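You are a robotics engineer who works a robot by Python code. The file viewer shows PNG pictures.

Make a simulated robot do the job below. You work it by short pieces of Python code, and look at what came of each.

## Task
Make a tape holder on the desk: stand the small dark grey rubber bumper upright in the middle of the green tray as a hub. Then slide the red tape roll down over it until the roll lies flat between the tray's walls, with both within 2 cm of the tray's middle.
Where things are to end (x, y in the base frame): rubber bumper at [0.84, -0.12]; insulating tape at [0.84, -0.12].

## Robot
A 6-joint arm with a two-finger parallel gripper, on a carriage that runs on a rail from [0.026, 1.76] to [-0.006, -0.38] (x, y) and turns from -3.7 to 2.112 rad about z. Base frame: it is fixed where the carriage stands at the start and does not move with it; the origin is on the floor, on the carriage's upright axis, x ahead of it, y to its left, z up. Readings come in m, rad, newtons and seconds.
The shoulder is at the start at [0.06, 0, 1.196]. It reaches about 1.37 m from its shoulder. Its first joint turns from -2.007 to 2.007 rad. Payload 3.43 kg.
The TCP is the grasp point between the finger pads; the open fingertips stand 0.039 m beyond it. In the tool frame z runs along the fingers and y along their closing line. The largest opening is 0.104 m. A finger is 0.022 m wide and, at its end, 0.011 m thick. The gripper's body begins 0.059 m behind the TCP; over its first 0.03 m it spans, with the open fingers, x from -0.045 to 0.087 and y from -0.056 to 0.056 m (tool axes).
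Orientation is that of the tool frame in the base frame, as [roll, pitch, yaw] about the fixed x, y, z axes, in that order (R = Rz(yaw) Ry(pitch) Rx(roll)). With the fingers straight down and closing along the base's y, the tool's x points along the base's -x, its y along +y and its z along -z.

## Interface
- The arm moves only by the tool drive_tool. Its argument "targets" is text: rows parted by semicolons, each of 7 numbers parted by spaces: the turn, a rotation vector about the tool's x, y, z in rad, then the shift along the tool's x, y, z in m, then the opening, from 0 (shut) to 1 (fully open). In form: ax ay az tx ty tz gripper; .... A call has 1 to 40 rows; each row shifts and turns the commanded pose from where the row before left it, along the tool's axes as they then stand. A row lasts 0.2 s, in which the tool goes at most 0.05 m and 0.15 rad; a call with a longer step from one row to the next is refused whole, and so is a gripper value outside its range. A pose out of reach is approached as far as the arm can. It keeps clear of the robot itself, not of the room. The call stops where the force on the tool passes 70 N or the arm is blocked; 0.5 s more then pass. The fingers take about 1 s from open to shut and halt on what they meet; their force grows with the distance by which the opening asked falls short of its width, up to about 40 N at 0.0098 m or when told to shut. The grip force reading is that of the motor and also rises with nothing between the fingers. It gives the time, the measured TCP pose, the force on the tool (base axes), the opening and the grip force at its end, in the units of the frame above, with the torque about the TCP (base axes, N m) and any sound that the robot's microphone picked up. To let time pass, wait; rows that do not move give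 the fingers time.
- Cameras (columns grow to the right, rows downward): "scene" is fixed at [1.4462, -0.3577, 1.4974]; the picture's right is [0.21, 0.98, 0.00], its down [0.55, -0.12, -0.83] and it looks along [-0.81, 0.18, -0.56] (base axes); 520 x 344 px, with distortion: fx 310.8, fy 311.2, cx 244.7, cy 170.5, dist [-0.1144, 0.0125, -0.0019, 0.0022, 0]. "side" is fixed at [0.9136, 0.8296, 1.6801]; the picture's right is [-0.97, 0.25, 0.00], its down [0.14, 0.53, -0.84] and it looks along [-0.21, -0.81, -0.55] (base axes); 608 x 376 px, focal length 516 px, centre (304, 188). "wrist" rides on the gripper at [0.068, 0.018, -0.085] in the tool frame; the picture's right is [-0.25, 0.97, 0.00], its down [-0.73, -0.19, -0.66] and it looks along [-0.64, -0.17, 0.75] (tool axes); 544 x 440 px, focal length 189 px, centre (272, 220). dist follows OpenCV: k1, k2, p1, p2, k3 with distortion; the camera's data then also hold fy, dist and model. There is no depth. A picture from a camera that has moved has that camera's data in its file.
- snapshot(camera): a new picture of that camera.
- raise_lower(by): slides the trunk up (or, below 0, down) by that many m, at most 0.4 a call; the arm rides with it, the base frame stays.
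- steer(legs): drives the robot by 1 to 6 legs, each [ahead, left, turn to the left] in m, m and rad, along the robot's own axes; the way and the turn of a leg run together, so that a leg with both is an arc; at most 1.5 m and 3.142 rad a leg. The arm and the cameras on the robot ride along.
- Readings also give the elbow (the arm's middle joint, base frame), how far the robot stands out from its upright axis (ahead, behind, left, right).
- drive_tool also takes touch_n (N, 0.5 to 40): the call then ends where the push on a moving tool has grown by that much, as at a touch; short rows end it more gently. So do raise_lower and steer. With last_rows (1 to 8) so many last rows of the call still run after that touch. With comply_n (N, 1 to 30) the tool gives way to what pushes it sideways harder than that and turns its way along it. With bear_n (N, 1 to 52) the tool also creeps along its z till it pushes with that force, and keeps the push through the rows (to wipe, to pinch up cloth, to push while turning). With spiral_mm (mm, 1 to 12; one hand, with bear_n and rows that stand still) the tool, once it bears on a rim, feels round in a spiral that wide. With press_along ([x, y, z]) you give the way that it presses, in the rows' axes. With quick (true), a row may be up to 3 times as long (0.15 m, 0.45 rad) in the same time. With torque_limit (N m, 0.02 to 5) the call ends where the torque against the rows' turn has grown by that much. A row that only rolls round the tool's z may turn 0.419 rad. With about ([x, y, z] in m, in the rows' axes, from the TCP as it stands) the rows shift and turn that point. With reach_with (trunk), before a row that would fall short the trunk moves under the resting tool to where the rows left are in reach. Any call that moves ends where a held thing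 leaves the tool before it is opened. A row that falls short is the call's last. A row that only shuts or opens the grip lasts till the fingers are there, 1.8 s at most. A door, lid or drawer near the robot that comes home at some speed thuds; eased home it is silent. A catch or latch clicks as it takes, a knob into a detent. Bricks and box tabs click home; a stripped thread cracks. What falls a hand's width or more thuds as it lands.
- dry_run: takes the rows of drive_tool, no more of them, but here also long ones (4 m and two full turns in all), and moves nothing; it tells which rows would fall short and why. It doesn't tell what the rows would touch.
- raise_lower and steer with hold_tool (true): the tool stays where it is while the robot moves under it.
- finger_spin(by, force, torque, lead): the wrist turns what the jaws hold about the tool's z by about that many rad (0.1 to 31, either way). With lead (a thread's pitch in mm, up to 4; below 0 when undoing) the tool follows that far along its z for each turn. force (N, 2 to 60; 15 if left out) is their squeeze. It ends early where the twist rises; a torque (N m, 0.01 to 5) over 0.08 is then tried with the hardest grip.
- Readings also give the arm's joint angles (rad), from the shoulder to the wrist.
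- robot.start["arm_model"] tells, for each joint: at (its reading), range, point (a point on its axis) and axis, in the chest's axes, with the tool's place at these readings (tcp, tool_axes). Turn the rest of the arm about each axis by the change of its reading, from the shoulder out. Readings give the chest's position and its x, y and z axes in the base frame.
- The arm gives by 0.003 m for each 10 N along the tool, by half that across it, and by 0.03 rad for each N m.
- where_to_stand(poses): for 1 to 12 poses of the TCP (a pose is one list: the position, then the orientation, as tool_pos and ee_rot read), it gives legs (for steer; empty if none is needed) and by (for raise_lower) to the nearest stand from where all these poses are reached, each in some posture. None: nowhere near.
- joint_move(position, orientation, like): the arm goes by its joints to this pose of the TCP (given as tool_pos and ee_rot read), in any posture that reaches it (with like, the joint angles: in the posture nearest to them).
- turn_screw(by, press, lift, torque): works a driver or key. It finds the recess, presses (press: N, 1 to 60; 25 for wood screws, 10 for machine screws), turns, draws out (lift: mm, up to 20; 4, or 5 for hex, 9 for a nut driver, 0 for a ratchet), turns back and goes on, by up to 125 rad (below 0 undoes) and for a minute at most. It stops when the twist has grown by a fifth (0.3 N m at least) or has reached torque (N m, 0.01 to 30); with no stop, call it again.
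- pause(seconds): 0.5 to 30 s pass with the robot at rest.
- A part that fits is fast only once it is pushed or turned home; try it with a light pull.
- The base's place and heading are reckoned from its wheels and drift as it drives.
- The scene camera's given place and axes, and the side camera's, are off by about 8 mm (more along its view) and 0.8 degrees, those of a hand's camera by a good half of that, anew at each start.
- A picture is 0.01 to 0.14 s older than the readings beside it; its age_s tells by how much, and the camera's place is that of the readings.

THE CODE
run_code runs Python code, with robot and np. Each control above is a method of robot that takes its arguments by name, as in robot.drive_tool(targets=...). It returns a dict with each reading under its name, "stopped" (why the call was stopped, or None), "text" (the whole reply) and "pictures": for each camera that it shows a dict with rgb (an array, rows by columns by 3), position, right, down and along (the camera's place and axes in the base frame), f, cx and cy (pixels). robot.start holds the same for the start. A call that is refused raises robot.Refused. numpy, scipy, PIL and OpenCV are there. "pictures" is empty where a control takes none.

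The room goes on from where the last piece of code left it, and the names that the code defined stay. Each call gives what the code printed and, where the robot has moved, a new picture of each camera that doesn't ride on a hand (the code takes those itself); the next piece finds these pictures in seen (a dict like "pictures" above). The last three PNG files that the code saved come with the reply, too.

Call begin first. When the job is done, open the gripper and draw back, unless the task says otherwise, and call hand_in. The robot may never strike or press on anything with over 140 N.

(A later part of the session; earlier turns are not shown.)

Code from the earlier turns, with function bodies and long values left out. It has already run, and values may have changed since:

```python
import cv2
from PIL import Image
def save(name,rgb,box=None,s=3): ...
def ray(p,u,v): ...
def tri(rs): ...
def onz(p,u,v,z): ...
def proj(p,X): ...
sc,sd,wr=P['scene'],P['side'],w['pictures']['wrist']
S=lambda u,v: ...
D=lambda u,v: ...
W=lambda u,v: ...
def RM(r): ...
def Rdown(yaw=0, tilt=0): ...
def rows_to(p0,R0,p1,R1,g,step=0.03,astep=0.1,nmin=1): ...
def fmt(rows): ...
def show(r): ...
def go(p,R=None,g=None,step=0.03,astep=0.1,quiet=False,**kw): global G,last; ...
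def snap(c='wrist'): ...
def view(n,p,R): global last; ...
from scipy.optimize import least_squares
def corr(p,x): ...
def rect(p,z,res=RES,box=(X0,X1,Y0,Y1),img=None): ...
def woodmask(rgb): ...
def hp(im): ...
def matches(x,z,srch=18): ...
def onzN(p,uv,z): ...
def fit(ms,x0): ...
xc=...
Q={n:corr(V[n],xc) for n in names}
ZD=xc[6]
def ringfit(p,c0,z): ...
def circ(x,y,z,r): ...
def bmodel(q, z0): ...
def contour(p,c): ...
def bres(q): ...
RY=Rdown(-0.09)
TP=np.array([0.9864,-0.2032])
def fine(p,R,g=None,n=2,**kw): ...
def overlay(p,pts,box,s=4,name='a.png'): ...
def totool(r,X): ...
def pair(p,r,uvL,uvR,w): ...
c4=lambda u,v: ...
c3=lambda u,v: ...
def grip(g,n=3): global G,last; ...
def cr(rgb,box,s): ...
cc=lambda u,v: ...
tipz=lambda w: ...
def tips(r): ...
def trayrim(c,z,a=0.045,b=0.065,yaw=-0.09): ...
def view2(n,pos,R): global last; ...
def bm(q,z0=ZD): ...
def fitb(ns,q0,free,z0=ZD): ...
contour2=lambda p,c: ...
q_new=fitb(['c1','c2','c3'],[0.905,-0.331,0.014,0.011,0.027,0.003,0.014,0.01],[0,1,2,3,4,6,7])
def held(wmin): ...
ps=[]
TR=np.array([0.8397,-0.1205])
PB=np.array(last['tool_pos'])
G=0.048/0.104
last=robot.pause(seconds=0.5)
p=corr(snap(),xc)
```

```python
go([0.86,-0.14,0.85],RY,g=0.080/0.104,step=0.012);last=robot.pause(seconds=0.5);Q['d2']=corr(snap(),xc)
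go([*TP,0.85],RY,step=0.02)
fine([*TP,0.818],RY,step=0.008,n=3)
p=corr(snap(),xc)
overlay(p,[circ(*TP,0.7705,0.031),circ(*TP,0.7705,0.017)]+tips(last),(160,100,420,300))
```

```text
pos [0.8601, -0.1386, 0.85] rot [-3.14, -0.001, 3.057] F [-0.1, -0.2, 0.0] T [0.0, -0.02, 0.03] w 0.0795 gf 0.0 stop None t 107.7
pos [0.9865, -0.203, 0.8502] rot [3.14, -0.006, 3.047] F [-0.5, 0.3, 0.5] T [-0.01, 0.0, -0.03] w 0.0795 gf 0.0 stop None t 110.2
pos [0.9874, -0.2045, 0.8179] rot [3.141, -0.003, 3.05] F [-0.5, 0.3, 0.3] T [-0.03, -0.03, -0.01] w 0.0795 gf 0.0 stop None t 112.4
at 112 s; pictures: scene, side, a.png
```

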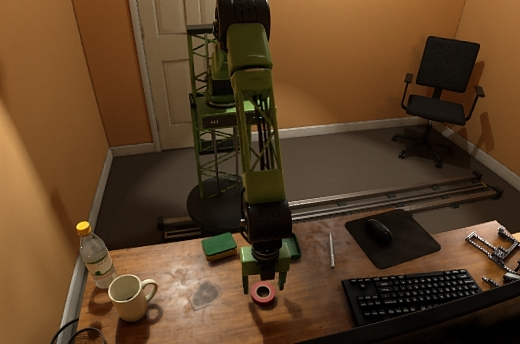

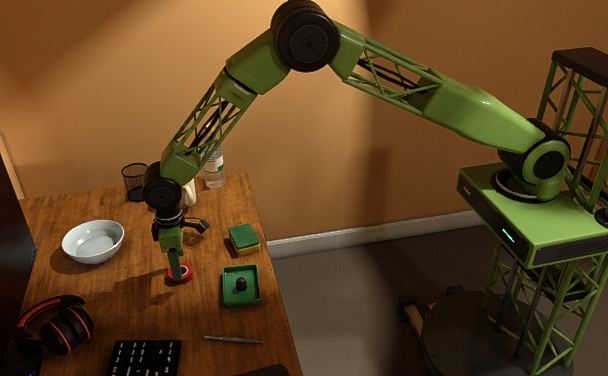

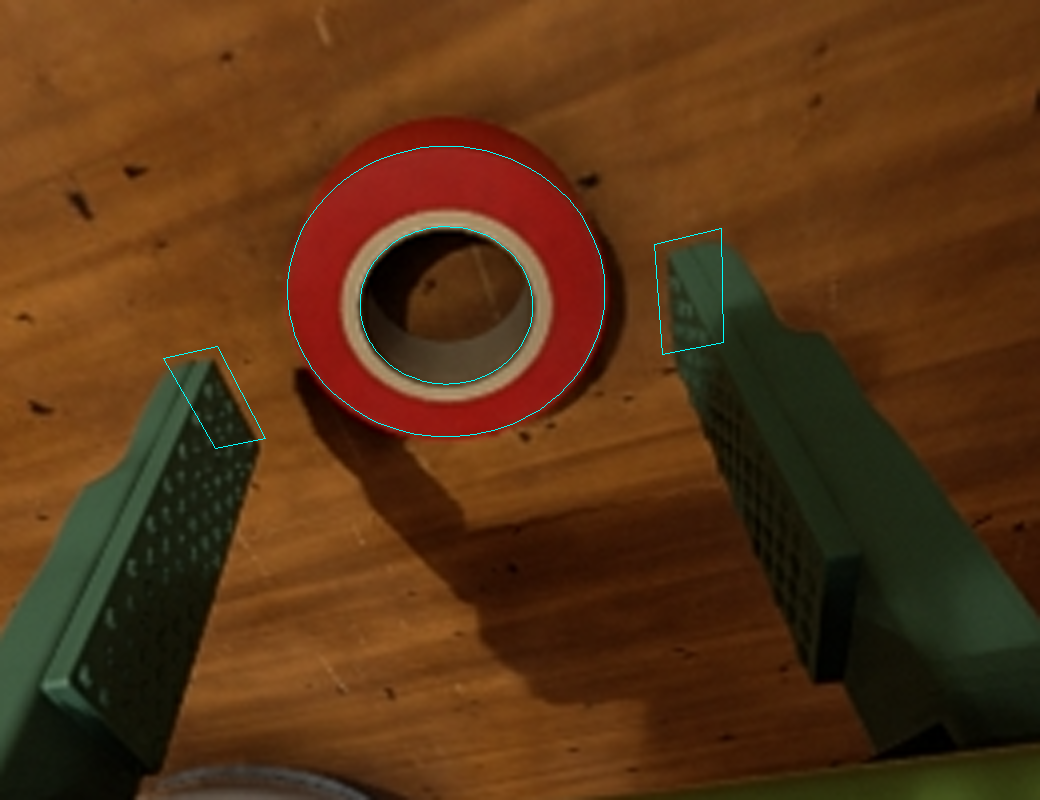

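```python
grip(0.075/0.104,2)
go([*TP,0.792],RY,step=0.004,touch_n=4);assert not last['stopped']
go([*TP,0.786],RY,step=0.001,touch_n=3)
grip(0.066/0.104,2);grip(0.061/0.104,2);grip(0.055/0.104,4)
gT=dict(last)
ps=[corr(snap(),xc)]
go(np.array(last['tool_pos'])+[0,0,0.008],RY,step=0.002)
last=robot.pause(seconds=4);show(last)
ps.append(corr(snap(),xc))
Image.fromarray(np.hstack([cr(q['rgb'],(200,140,350,270),5) for q in ps])).save('a.png')
```

```text
pos [0.987, -0.2042, 0.8179] rot [-3.141, 0.007, 3.05] F [0.7, 0.5, -0.1] T [0.0, 0.02, 0.0] w 0.0748 gf 0.0 stop None t 113.2
pos [0.986, -0.2031, 0.7935] rot [3.14, -0.002, 3.049] F [-1.0, -0.1, -0.2] T [-0.01, 0.0, -0.02] w 0.0748 gf 0.0 stop None t 114.9
pos [0.9861, -0.2025, 0.7845] rot [-3.141, -0.004, 3.058] F [-0.6, 0.3, 0.6] T [-0.03, -0.02, -0.03] w 0.0748 gf 0.0 stop None t 116.8
pos [0.9861, -0.2025, 0.7846] rot [-3.141, -0.004, 3.058] F [0.6, 0.7, 0.3] T [0.0, 0.0, 0.0] w 0.0657 gf 0.0 stop None t 117.6
pos [0.9861, -0.2025, 0.7845] rot [3.14, -0.004, 3.058] F [-0.7, -0.2, -0.8] T [0.04, -0.02, 0.01] w 0.0618 gf 3.8 stop None t 118.4
pos [0.9861, -0.2025, 0.7844] rot [3.14, -0.004, 3.058] F [0.3, 0.2, 1.6] T [-0.01, -0.01, 0.0] w 0.0618 gf 20.6 stop None t 119.6
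pos [0.9882, -0.2042, 0.7937] rot [3.14, -0.004, 3.05] F [-0.3, 0.0, 0.0] T [-0.03, 0.0, -0.01] w 0.0618 gf 20.7 stop None t 121.0
pos [0.9882, -0.2042, 0.7935] rot [-3.142, -0.004, 3.05] F [-0.1, -0.9, -1.1] T [-0.01, -0.03, -0.02] w 0.0618 gf 20.9 stop None t 125.0
at 125 s; pictures: scene, side, a.png
```

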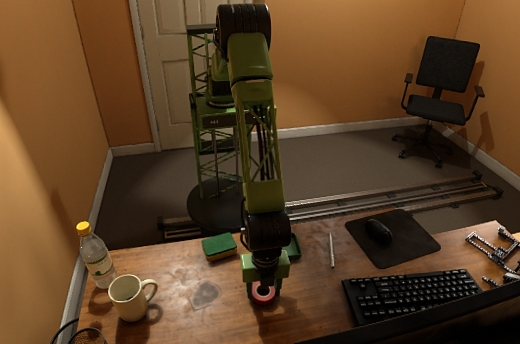

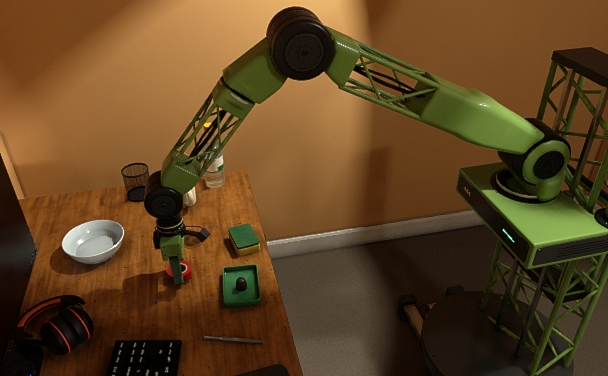

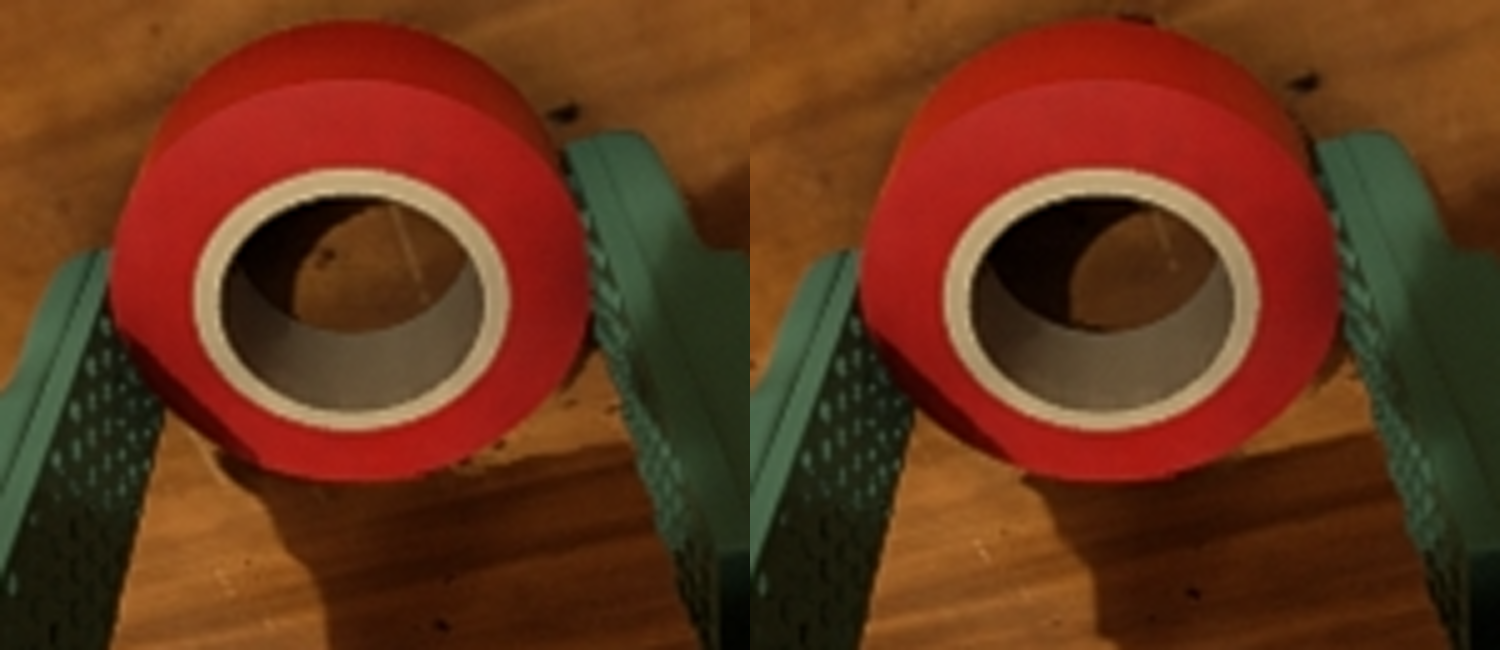

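```python
def ringc(p,c0,z):
    im,box,res=ringfit(p,c0,z);c=np.array([200,200.])
    for it in range(3):
        E=[]
        for a in np.linspace(0,2*np.pi,72,endpoint=False):
            rr=np.arange(92,130);pp=(c+np.outer(rr,[np.cos(a),np.sin(a)])).astype(np.float32)
            g=cv2.remap(im[...,1].astype(np.float32),pp[:,1:2].copy(),pp[:,0:1].copy(),cv2.INTER_LINEAR).ravel()
            E.append(pp[np.gradient(g).argmin()])
        E=np.array(E)
        s=least_squares(lambda q:np.linalg.norm(E-q[:2],axis=1)-q[2],np.r_[c,103],loss='cauchy',f_scale=2);c=s.x[:2]
    return np.array([box[0]+c[0]*res,box[2]+c[1]*res,z]),s.x[2]*res*2
X,d=ringc(ps[0],TP,0.7705);print(X,d,totool(gT,X))
tiles=[]
for n in ['d1','d2']:
    u,v=proj(Q[n],[0.84,-0.119,0.77])[0];u0,v0=int(u)-35,int(v)-35
    im=cr((255*(Q[n]['rgb']/255.)**0.6).astype(np.uint8),(u0,v0,u0+70,v0+70),8)
    q=q_new.copy();q[:2]=[0.8403,-0.1185];q[6]=0.0142;q[7]=0.011
    h=cv2.convexHull(((proj(Q[n],bm(q,ZD+0.003))-[u0,v0]+.5)*8-.5).astype(np.int32))
    cv2.polylines(im,[h],True,(0,255,255),1);tiles.append(im)
Image.fromarray(np.hstack(tiles)).save('a.png')
go([*TP,0.832],RY,step=0.006);held(0.06)
go([0.885,-0.125,0.832],RY,step=0.009);held(0.06)
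last=robot.pause(seconds=0.5);Q['d3']=corr(snap(),xc)
overlay(Q['d3'],[circ(*q[:2],0.7544,0.0143),circ(*q[:2],0.7544+0.028,0.0105)],(190,50,360,270),5,'b.png')
```

```text
[ 0.9878 -0.2034  0.7705] 0.04195472559209638 [-0.0019 -0.0008  0.0139]
pos [0.9847, -0.2034, 0.8328] rot [3.14, 0.005, 3.049] F [0.9, -0.1, -0.3] T [-0.01, 0.0, 0.02] w 0.0618 gf 21.1 stop None t 126.8
pos [0.884, -0.1239, 0.8305] rot [-3.136, 0.0, 3.053] F [-0.3, -0.5, -0.2] T [0.0, 0.03, 0.03] w 0.0618 gf 20.7 stop None t 130.2
at 131 s; pictures: scene, side, a.png, b.png
```

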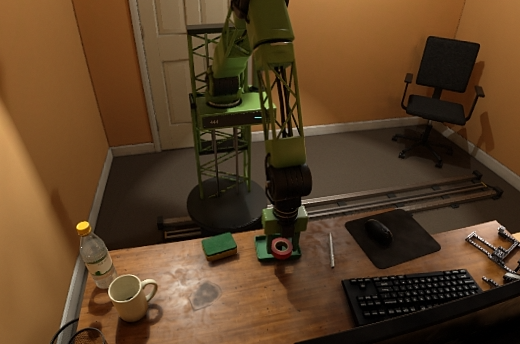

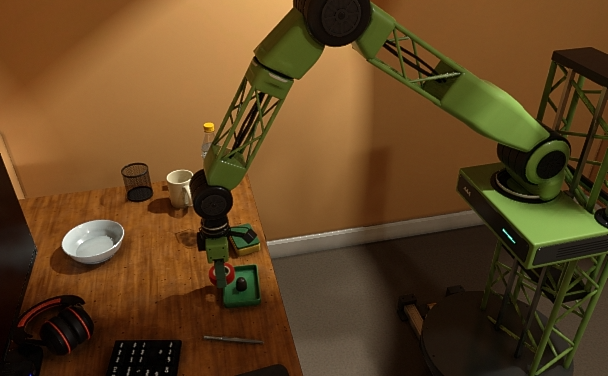

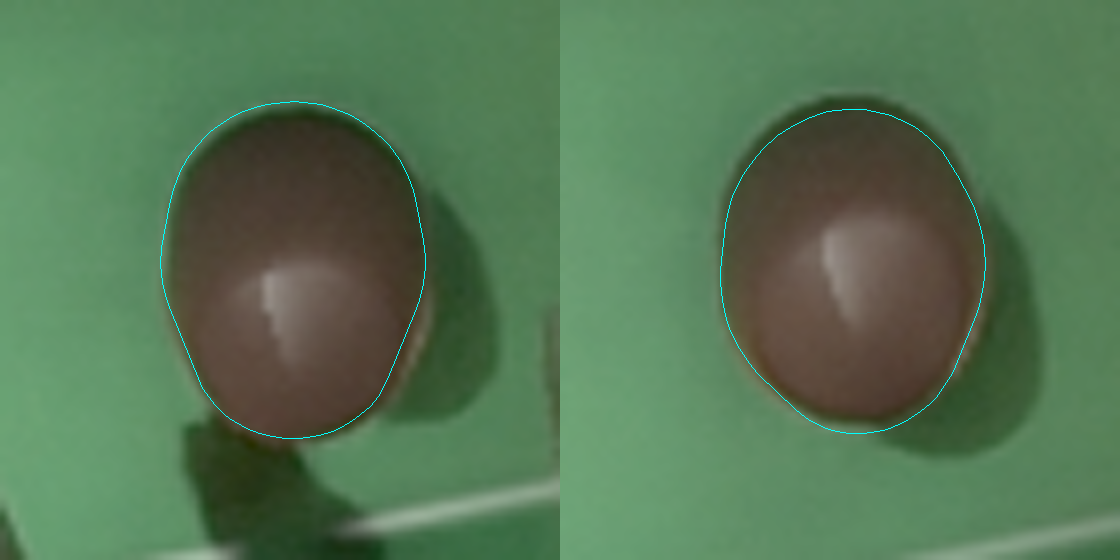

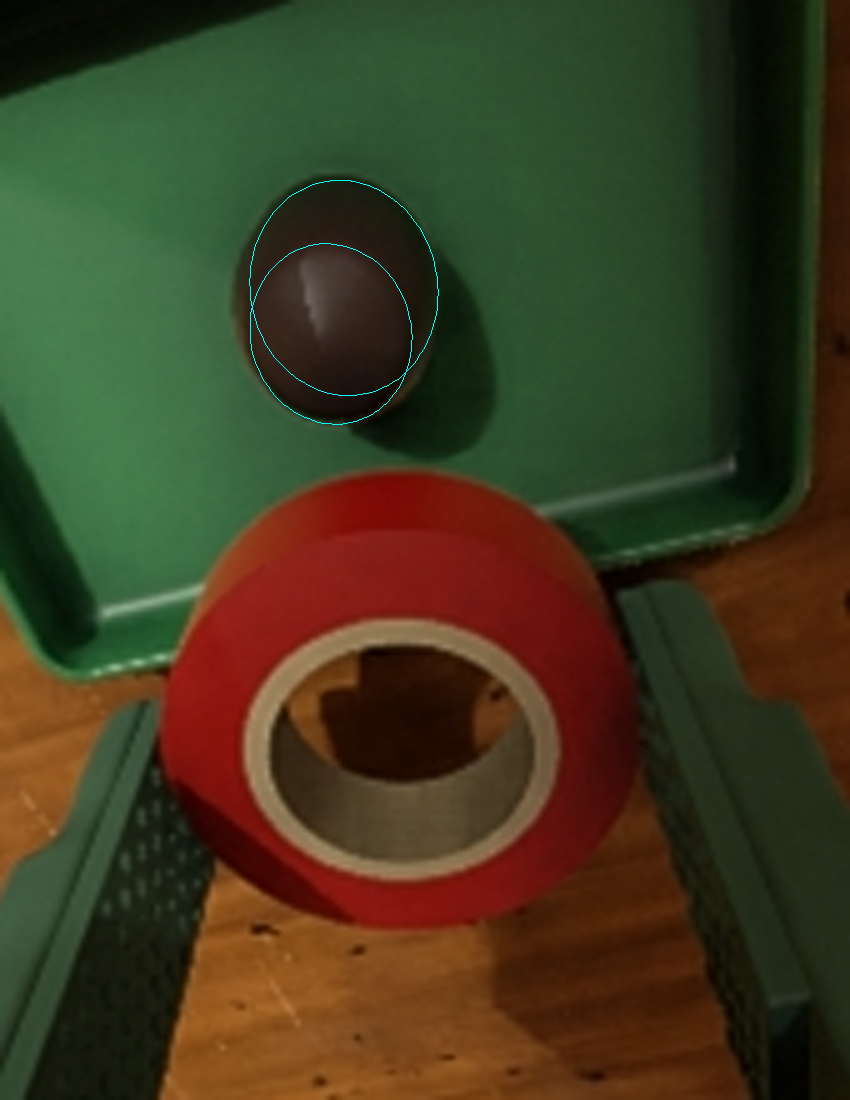

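```python
H=np.array([0.8387,-0.1184])
fine([*H,0.826],RY,step=0.006,n=3,touch_n=3);held(0.06)
go([*H,0.810],RY,step=0.0015,touch_n=2.5);held(0.06)
last=robot.pause(seconds=0.5);show(last);p=corr(snap(),xc)
def tp(r,z,rad):
    return circ(-0.0012,-0.0005,z,rad)@RM(r).T+r['tool_pos']
overlay(p,[circ(0.84,-0.1188,0.7544+0.028,0.0105),tp(last,0.0135,0.017)],(200,130,350,270),6,'a.png')
Image.fromarray(np.hstack([cr(snap('scene')['rgb'],(245,210,315,275),8),cr(snap('side')['rgb'],(205,245,275,310),8)])).save('b.png')
```

```text
pos [0.839, -0.1195, 0.825] rot [3.138, 0.0, 3.054] F [-0.2, 0.4, -0.5] T [-0.02, 0.02, 0.04] w 0.0618 gf 21.0 stop None t 134.3
pos [0.8394, -0.1164, 0.8115] rot [-3.139, -0.001, 3.055] F [-0.3, 0.2, -0.2] T [0.01, 0.0, 0.01] w 0.0618 gf 20.9 stop None t 136.8
pos [0.8392, -0.1163, 0.8115] rot [-3.139, -0.001, 3.055] F [0.0, -0.8, -0.8] T [-0.02, 0.0, 0.0] w 0.0618 gf 20.9 stop None t 137.3
at 137 s; pictures: scene, side, a.png, b.png
```

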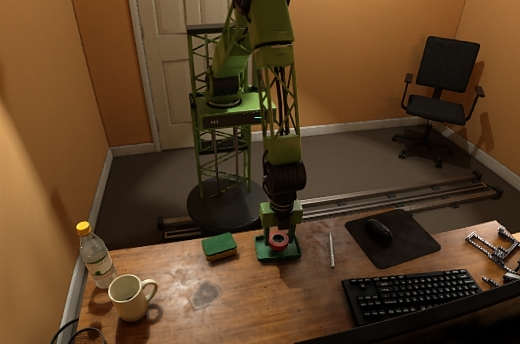

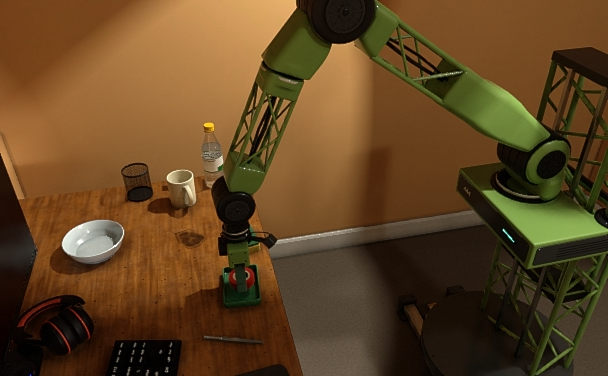

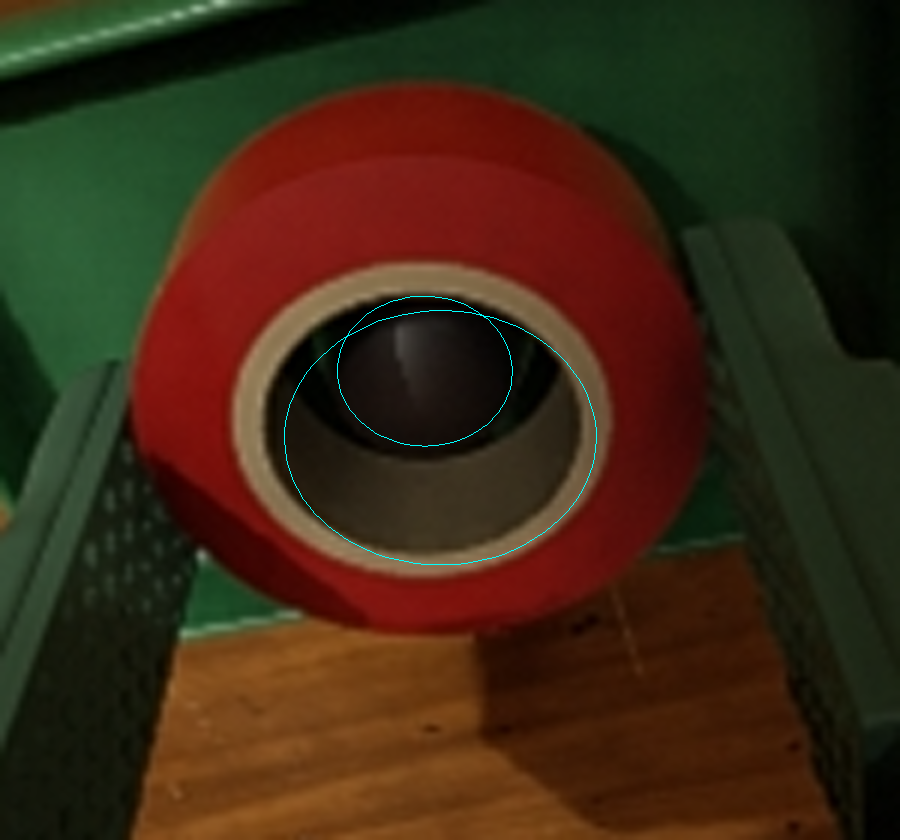

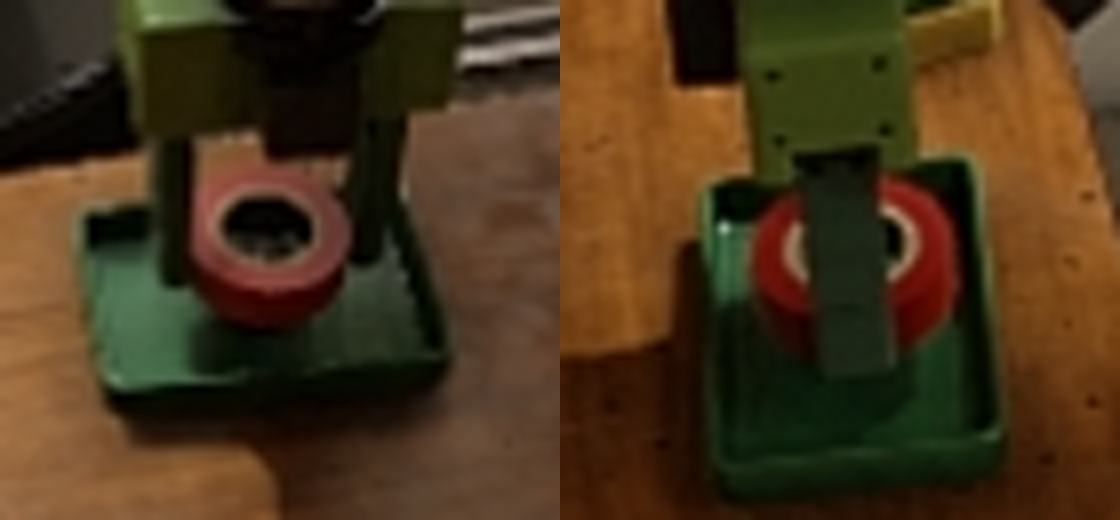

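```python
dz=ps[0]['position'][2]-0.7712
X,d=ringc(p,H,p['position'][2]-dz);print(X,d, totool(last,p['position']),totool(gT,ps[0]['position']))
e=np.array([0.8400,-0.1188])-X[:2];print('err',e)
def rel(d,n,g=None,**kw):
    global last,G
    if g is not None:G=g
    t=RM(last).T@np.array(d)/n
    last=robot.drive_tool(targets=fmt([[0,0,0,*t,G]]*n),**kw);show(last)
rel([*np.clip(e,-0.001,0.001),-0.012],10,touch_n=2.5)
p=corr(snap(),xc);X,d=ringc(p,H,p['position'][2]-dz);print(X)
overlay(p,[circ(0.84,-0.1188,0.7544+0.028,0.0105)],(200,130,350,270),6,'a.png')
```

```text
[ 0.8394 -0.1189  0.7959] 0.04179597084556914 [ 0.0696  0.017  -0.0873] [ 0.0683  0.0189 -0.0895]
err [0.0006 0.0001]
pos [0.8399, -0.1191, 0.7995] rot [-3.139, -0.003, 3.055] F [0.6, -0.2, -1.8] T [0.02, -0.02, -0.01] w 0.0618 gf 21.3 stop None t 139.8
[ 0.8404 -0.118   0.7827]
at 140 s; pictures: scene, side, a.png
```

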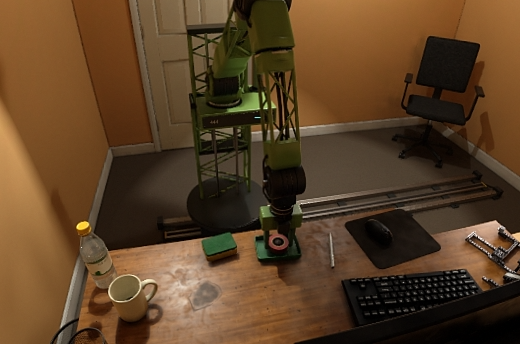

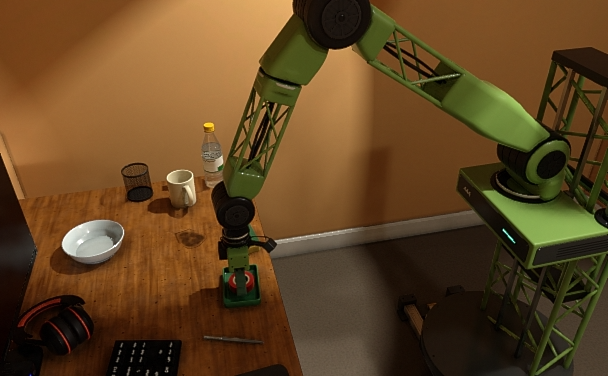

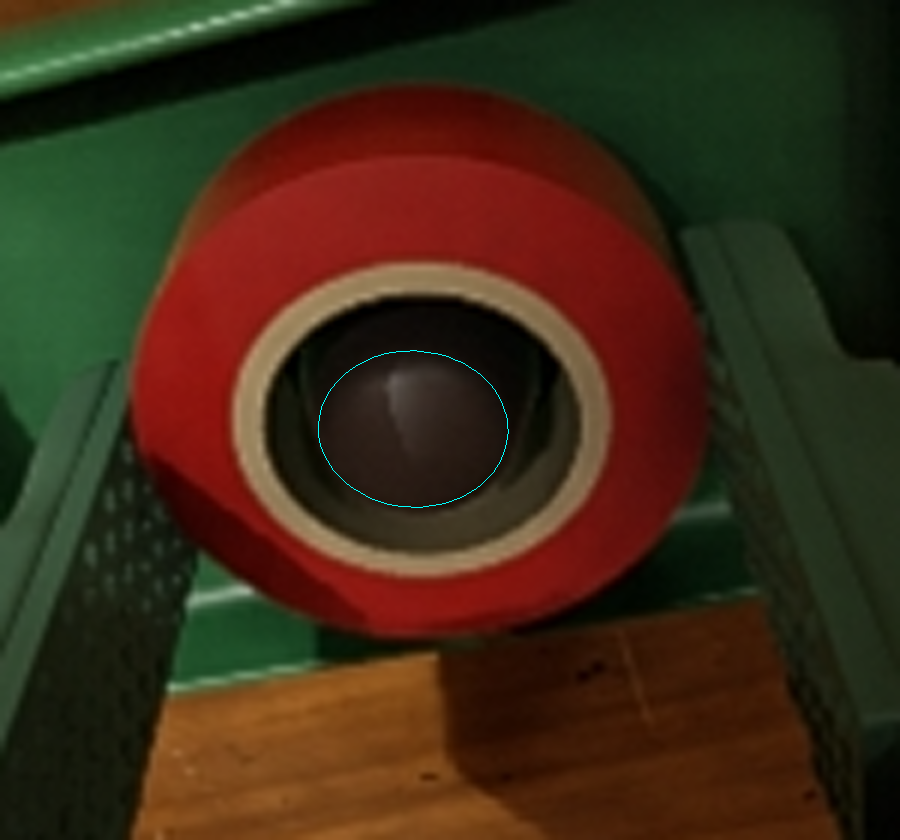

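```python
rel([0,0,-0.007],6,touch_n=3)
if not last['stopped']: rel([0,0,-0.009],15,touch_n=3)
last=robot.pause(seconds=0.8);show(last)
p=corr(snap(),xc);X,d=ringc(p,H,p['position'][2]-dz);print(X)
overlay(p,[],(200,130,350,270),6,'a.png')
```

```text
pos [0.8412, -0.1184, 0.7913] rot [-3.139, -0.001, 3.055] F [0.7, 0.1, -0.5] T [-0.01, 0.02, 0.03] w 0.0618 gf 21.4 stop None t 141.5
pos [0.8399, -0.1189, 0.79] rot [-3.139, -0.003, 3.055] F [-0.4, -0.9, 0.6] T [0.0, -0.02, -0.01] w 0.0618 gf 20.9 stop stopped in row 5: the force on the tool changed by as much as was asked; the commanded pose now lies on the row's line, as far along as the tool got t 143.0
pos [0.8399, -0.1189, 0.79] rot [-3.139, -0.003, 3.055] F [0.7, -1.1, 1.0] T [0.02, 0.0, 0.01] w 0.0618 gf 20.4 stop None t 143.8
[ 0.8401 -0.1183  0.7751]
at 144 s; pictures: scene, side, a.png
```

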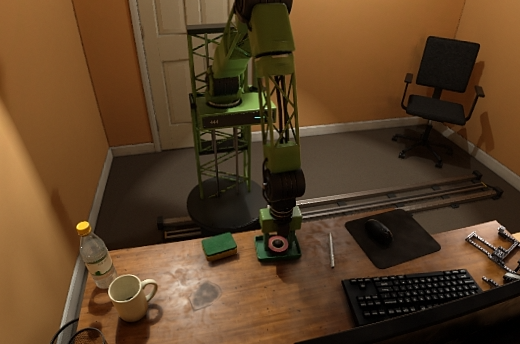

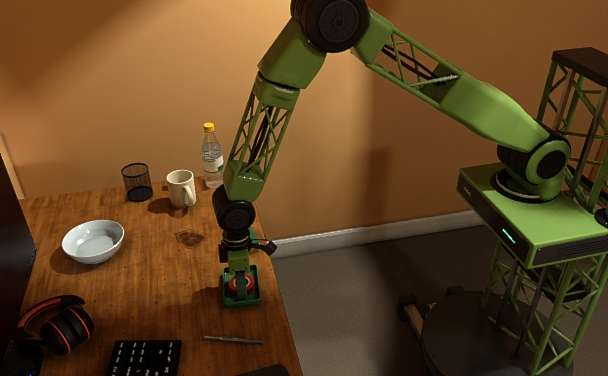

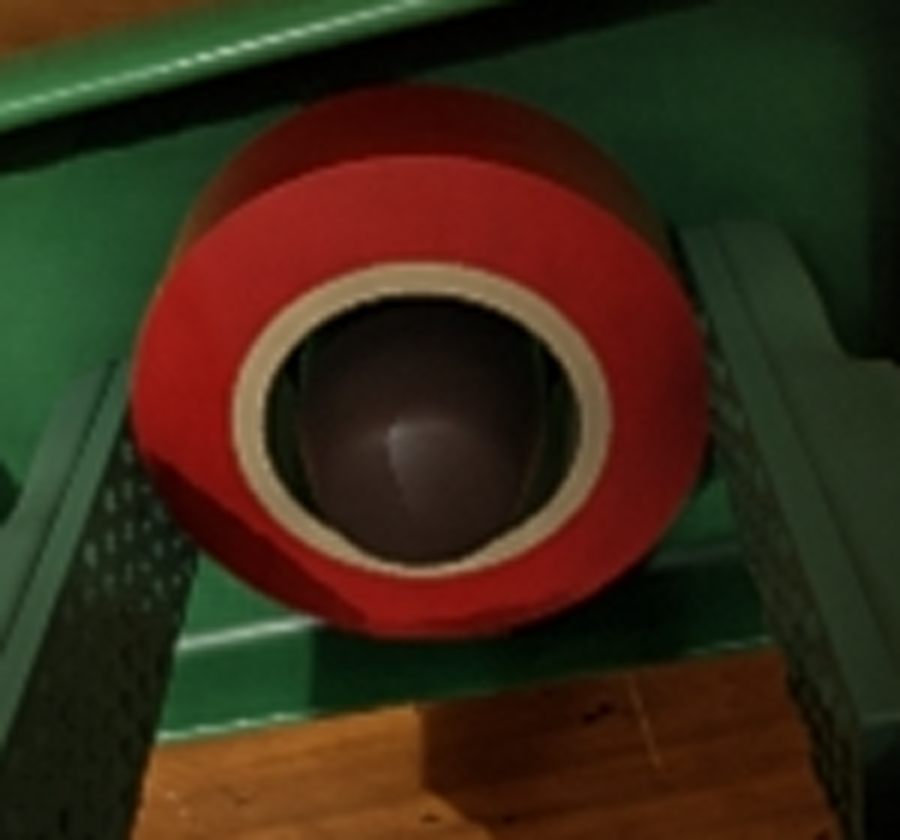

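```python
grip(0.067/0.104,3)
rel([0,0,0.004],3,g=0.074/0.104)
rel([0,0,0.05],7)
last=robot.pause(seconds=0.5);Q['e1']=corr(snap(),xc)
view2('e2',[0.885,-0.135,0.85],RY)
view2('e3',[0.79,-0.12,0.85],RY)
view2('e4',[0.86,-0.18,0.86],Rdown(0.8))
rs=[]
for n in ['e1','e2','e3','e4']:
    X,d=ringc(Q[n],H,0.774);print(n,X,d);dd=X-Q[n]['position'];rs.append((Q[n]['position'],dd/np.linalg.norm(dd)))
print(tri(rs))
tiles=[rect(Q[n],0.772,0.0003,(0.77,0.91,-0.21,-0.03))[:466,:600] for n in ['e1','e2','e3','e4']]
Image.fromarray(np.vstack([np.hstack(tiles[i:i+2]) for i in (0,2)])).save('a.png')
```

```text
pos [0.8399, -0.1189, 0.79] rot [-3.139, -0.003, 3.055] F [-0.2, -0.3, -0.2] T [-0.01, -0.04, 0.03] w 0.0667 gf 0.0 stop None t 145.0
pos [0.8398, -0.1193, 0.7942] rot [-3.139, -0.001, 3.055] F [-1.4, -0.4, -0.2] T [-0.03, -0.04, 0.0] w 0.0734 gf 0.0 stop None t 145.9
pos [0.8402, -0.1177, 0.8433] rot [-3.139, -0.001, 3.055] F [-0.2, -1.0, -0.2] T [0.0, -0.03, 0.02] w 0.0734 gf 0.1 stop None t 147.7
e1 [ 0.8397 -0.1194  0.774 ] 0.04162239827625918
e2 [ 0.8375 -0.1179  0.774 ] 0.04128186302832732
e3 [ 0.8405 -0.1183  0.774 ] 0.04186928674817103
e4 [ 0.8377 -0.1159  0.774 ] 0.041639471291421495
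(array([ 0.8371, -0.1181,  0.7786]), [0.0008, 0.0005, 0.0005, 0.0006])
at 154 s; pictures: scene, side, a.png
```

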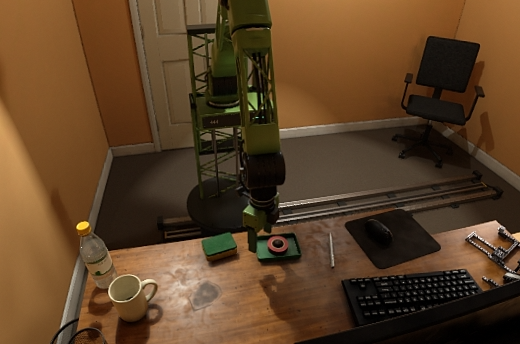

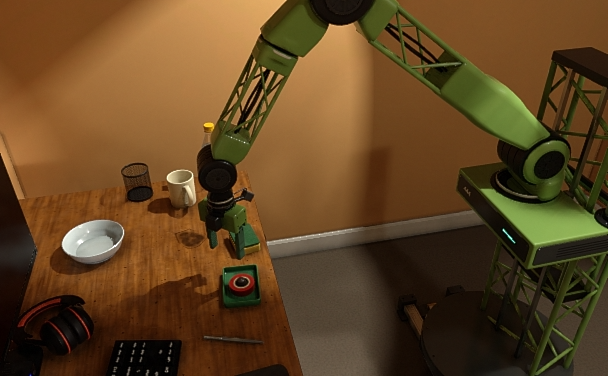

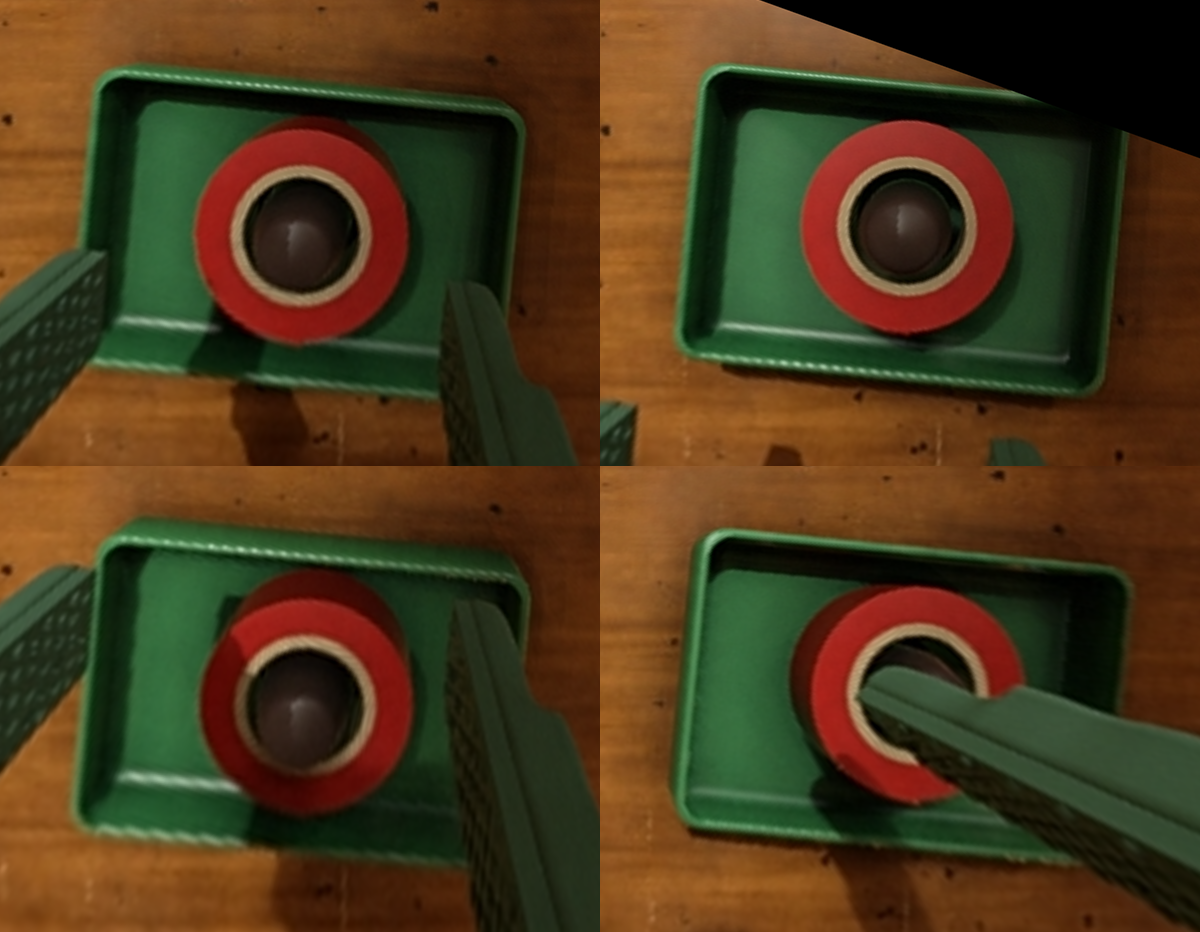

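```python
go([0.85,-0.18,0.96],Rdown(0),g=1.0,step=0.025)
go([0.62,-0.18,1.1],Rdown(0),step=0.03)
last=robot.pause(seconds=2);show(last)
s1,s2=snap('scene'),snap('side')
Image.fromarray(np.vstack([np.hstack([cr(a['rgb'],(170,215,340,320),4) for a in (sc,s1)]),np.hstack([cr(a['rgb'],(130,210,300,320),4) for a in (sd,s2)])])).save('a.png')
```

```text
pos [0.8499, -0.1788, 0.9578] rot [-3.139, 0.003, -3.141] F [0.4, 0.2, 0.4] T [-0.03, -0.04, -0.01] w 0.1035 gf 0.1 stop None t 156.1
pos [0.6204, -0.181, 1.1015] rot [-3.14, 0.001, -3.141] F [-0.3, -0.8, 1.3] T [0.01, 0.03, -0.02] w 0.1035 gf 0.1 stop None t 158.5
pos [0.6203, -0.181, 1.1017] rot [-3.14, -0.001, -3.141] F [0.6, -0.5, -0.1] T [0.02, 0.0, 0.02] w 0.1035 gf 0.1 stop None t 160.5
at 160 s; pictures: scene, side, a.png
```

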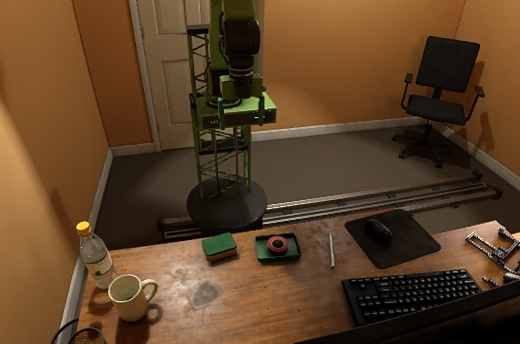

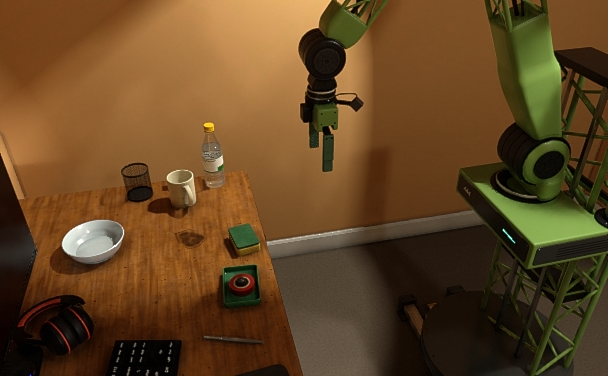

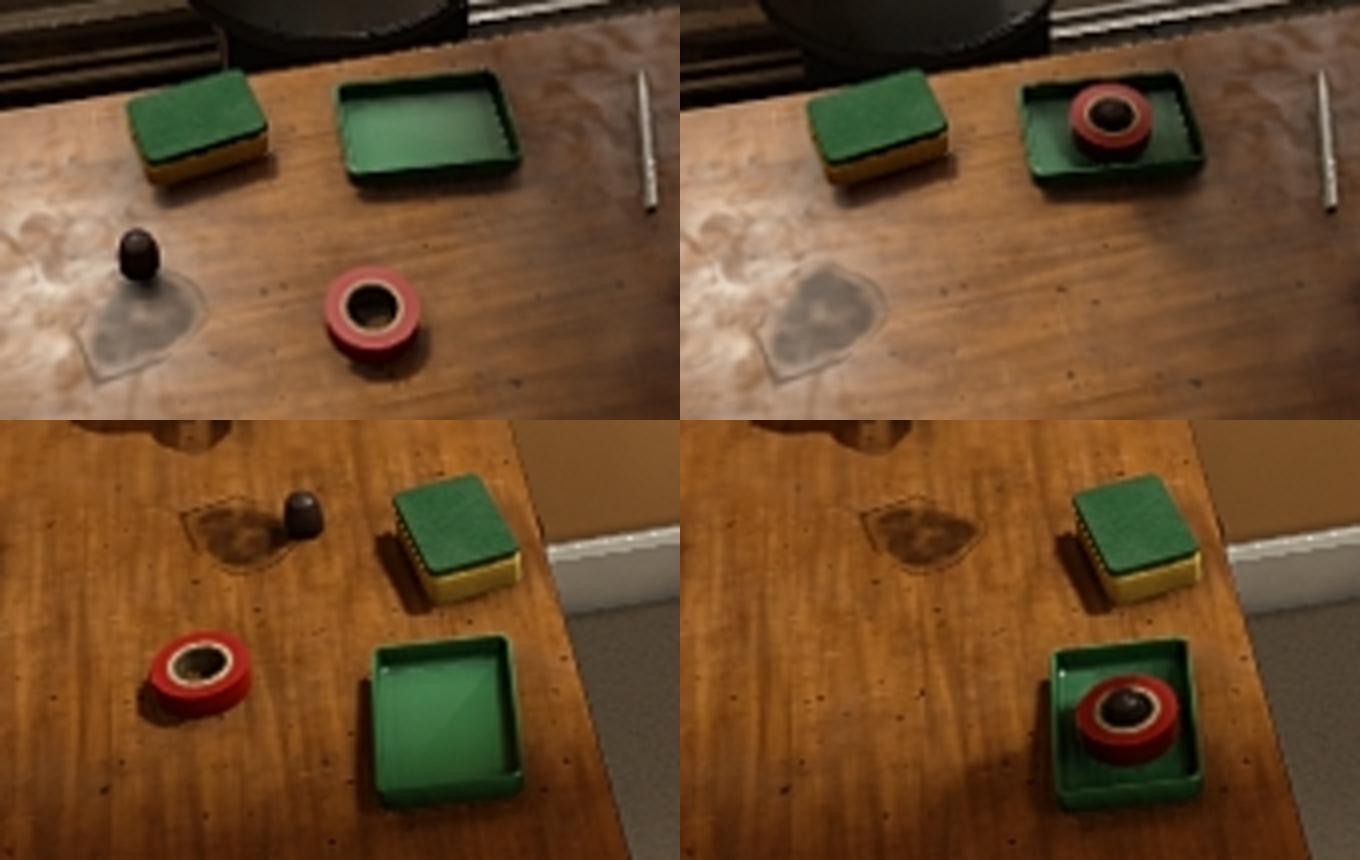

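Request:
hand_in()

```text
Handed in.
```

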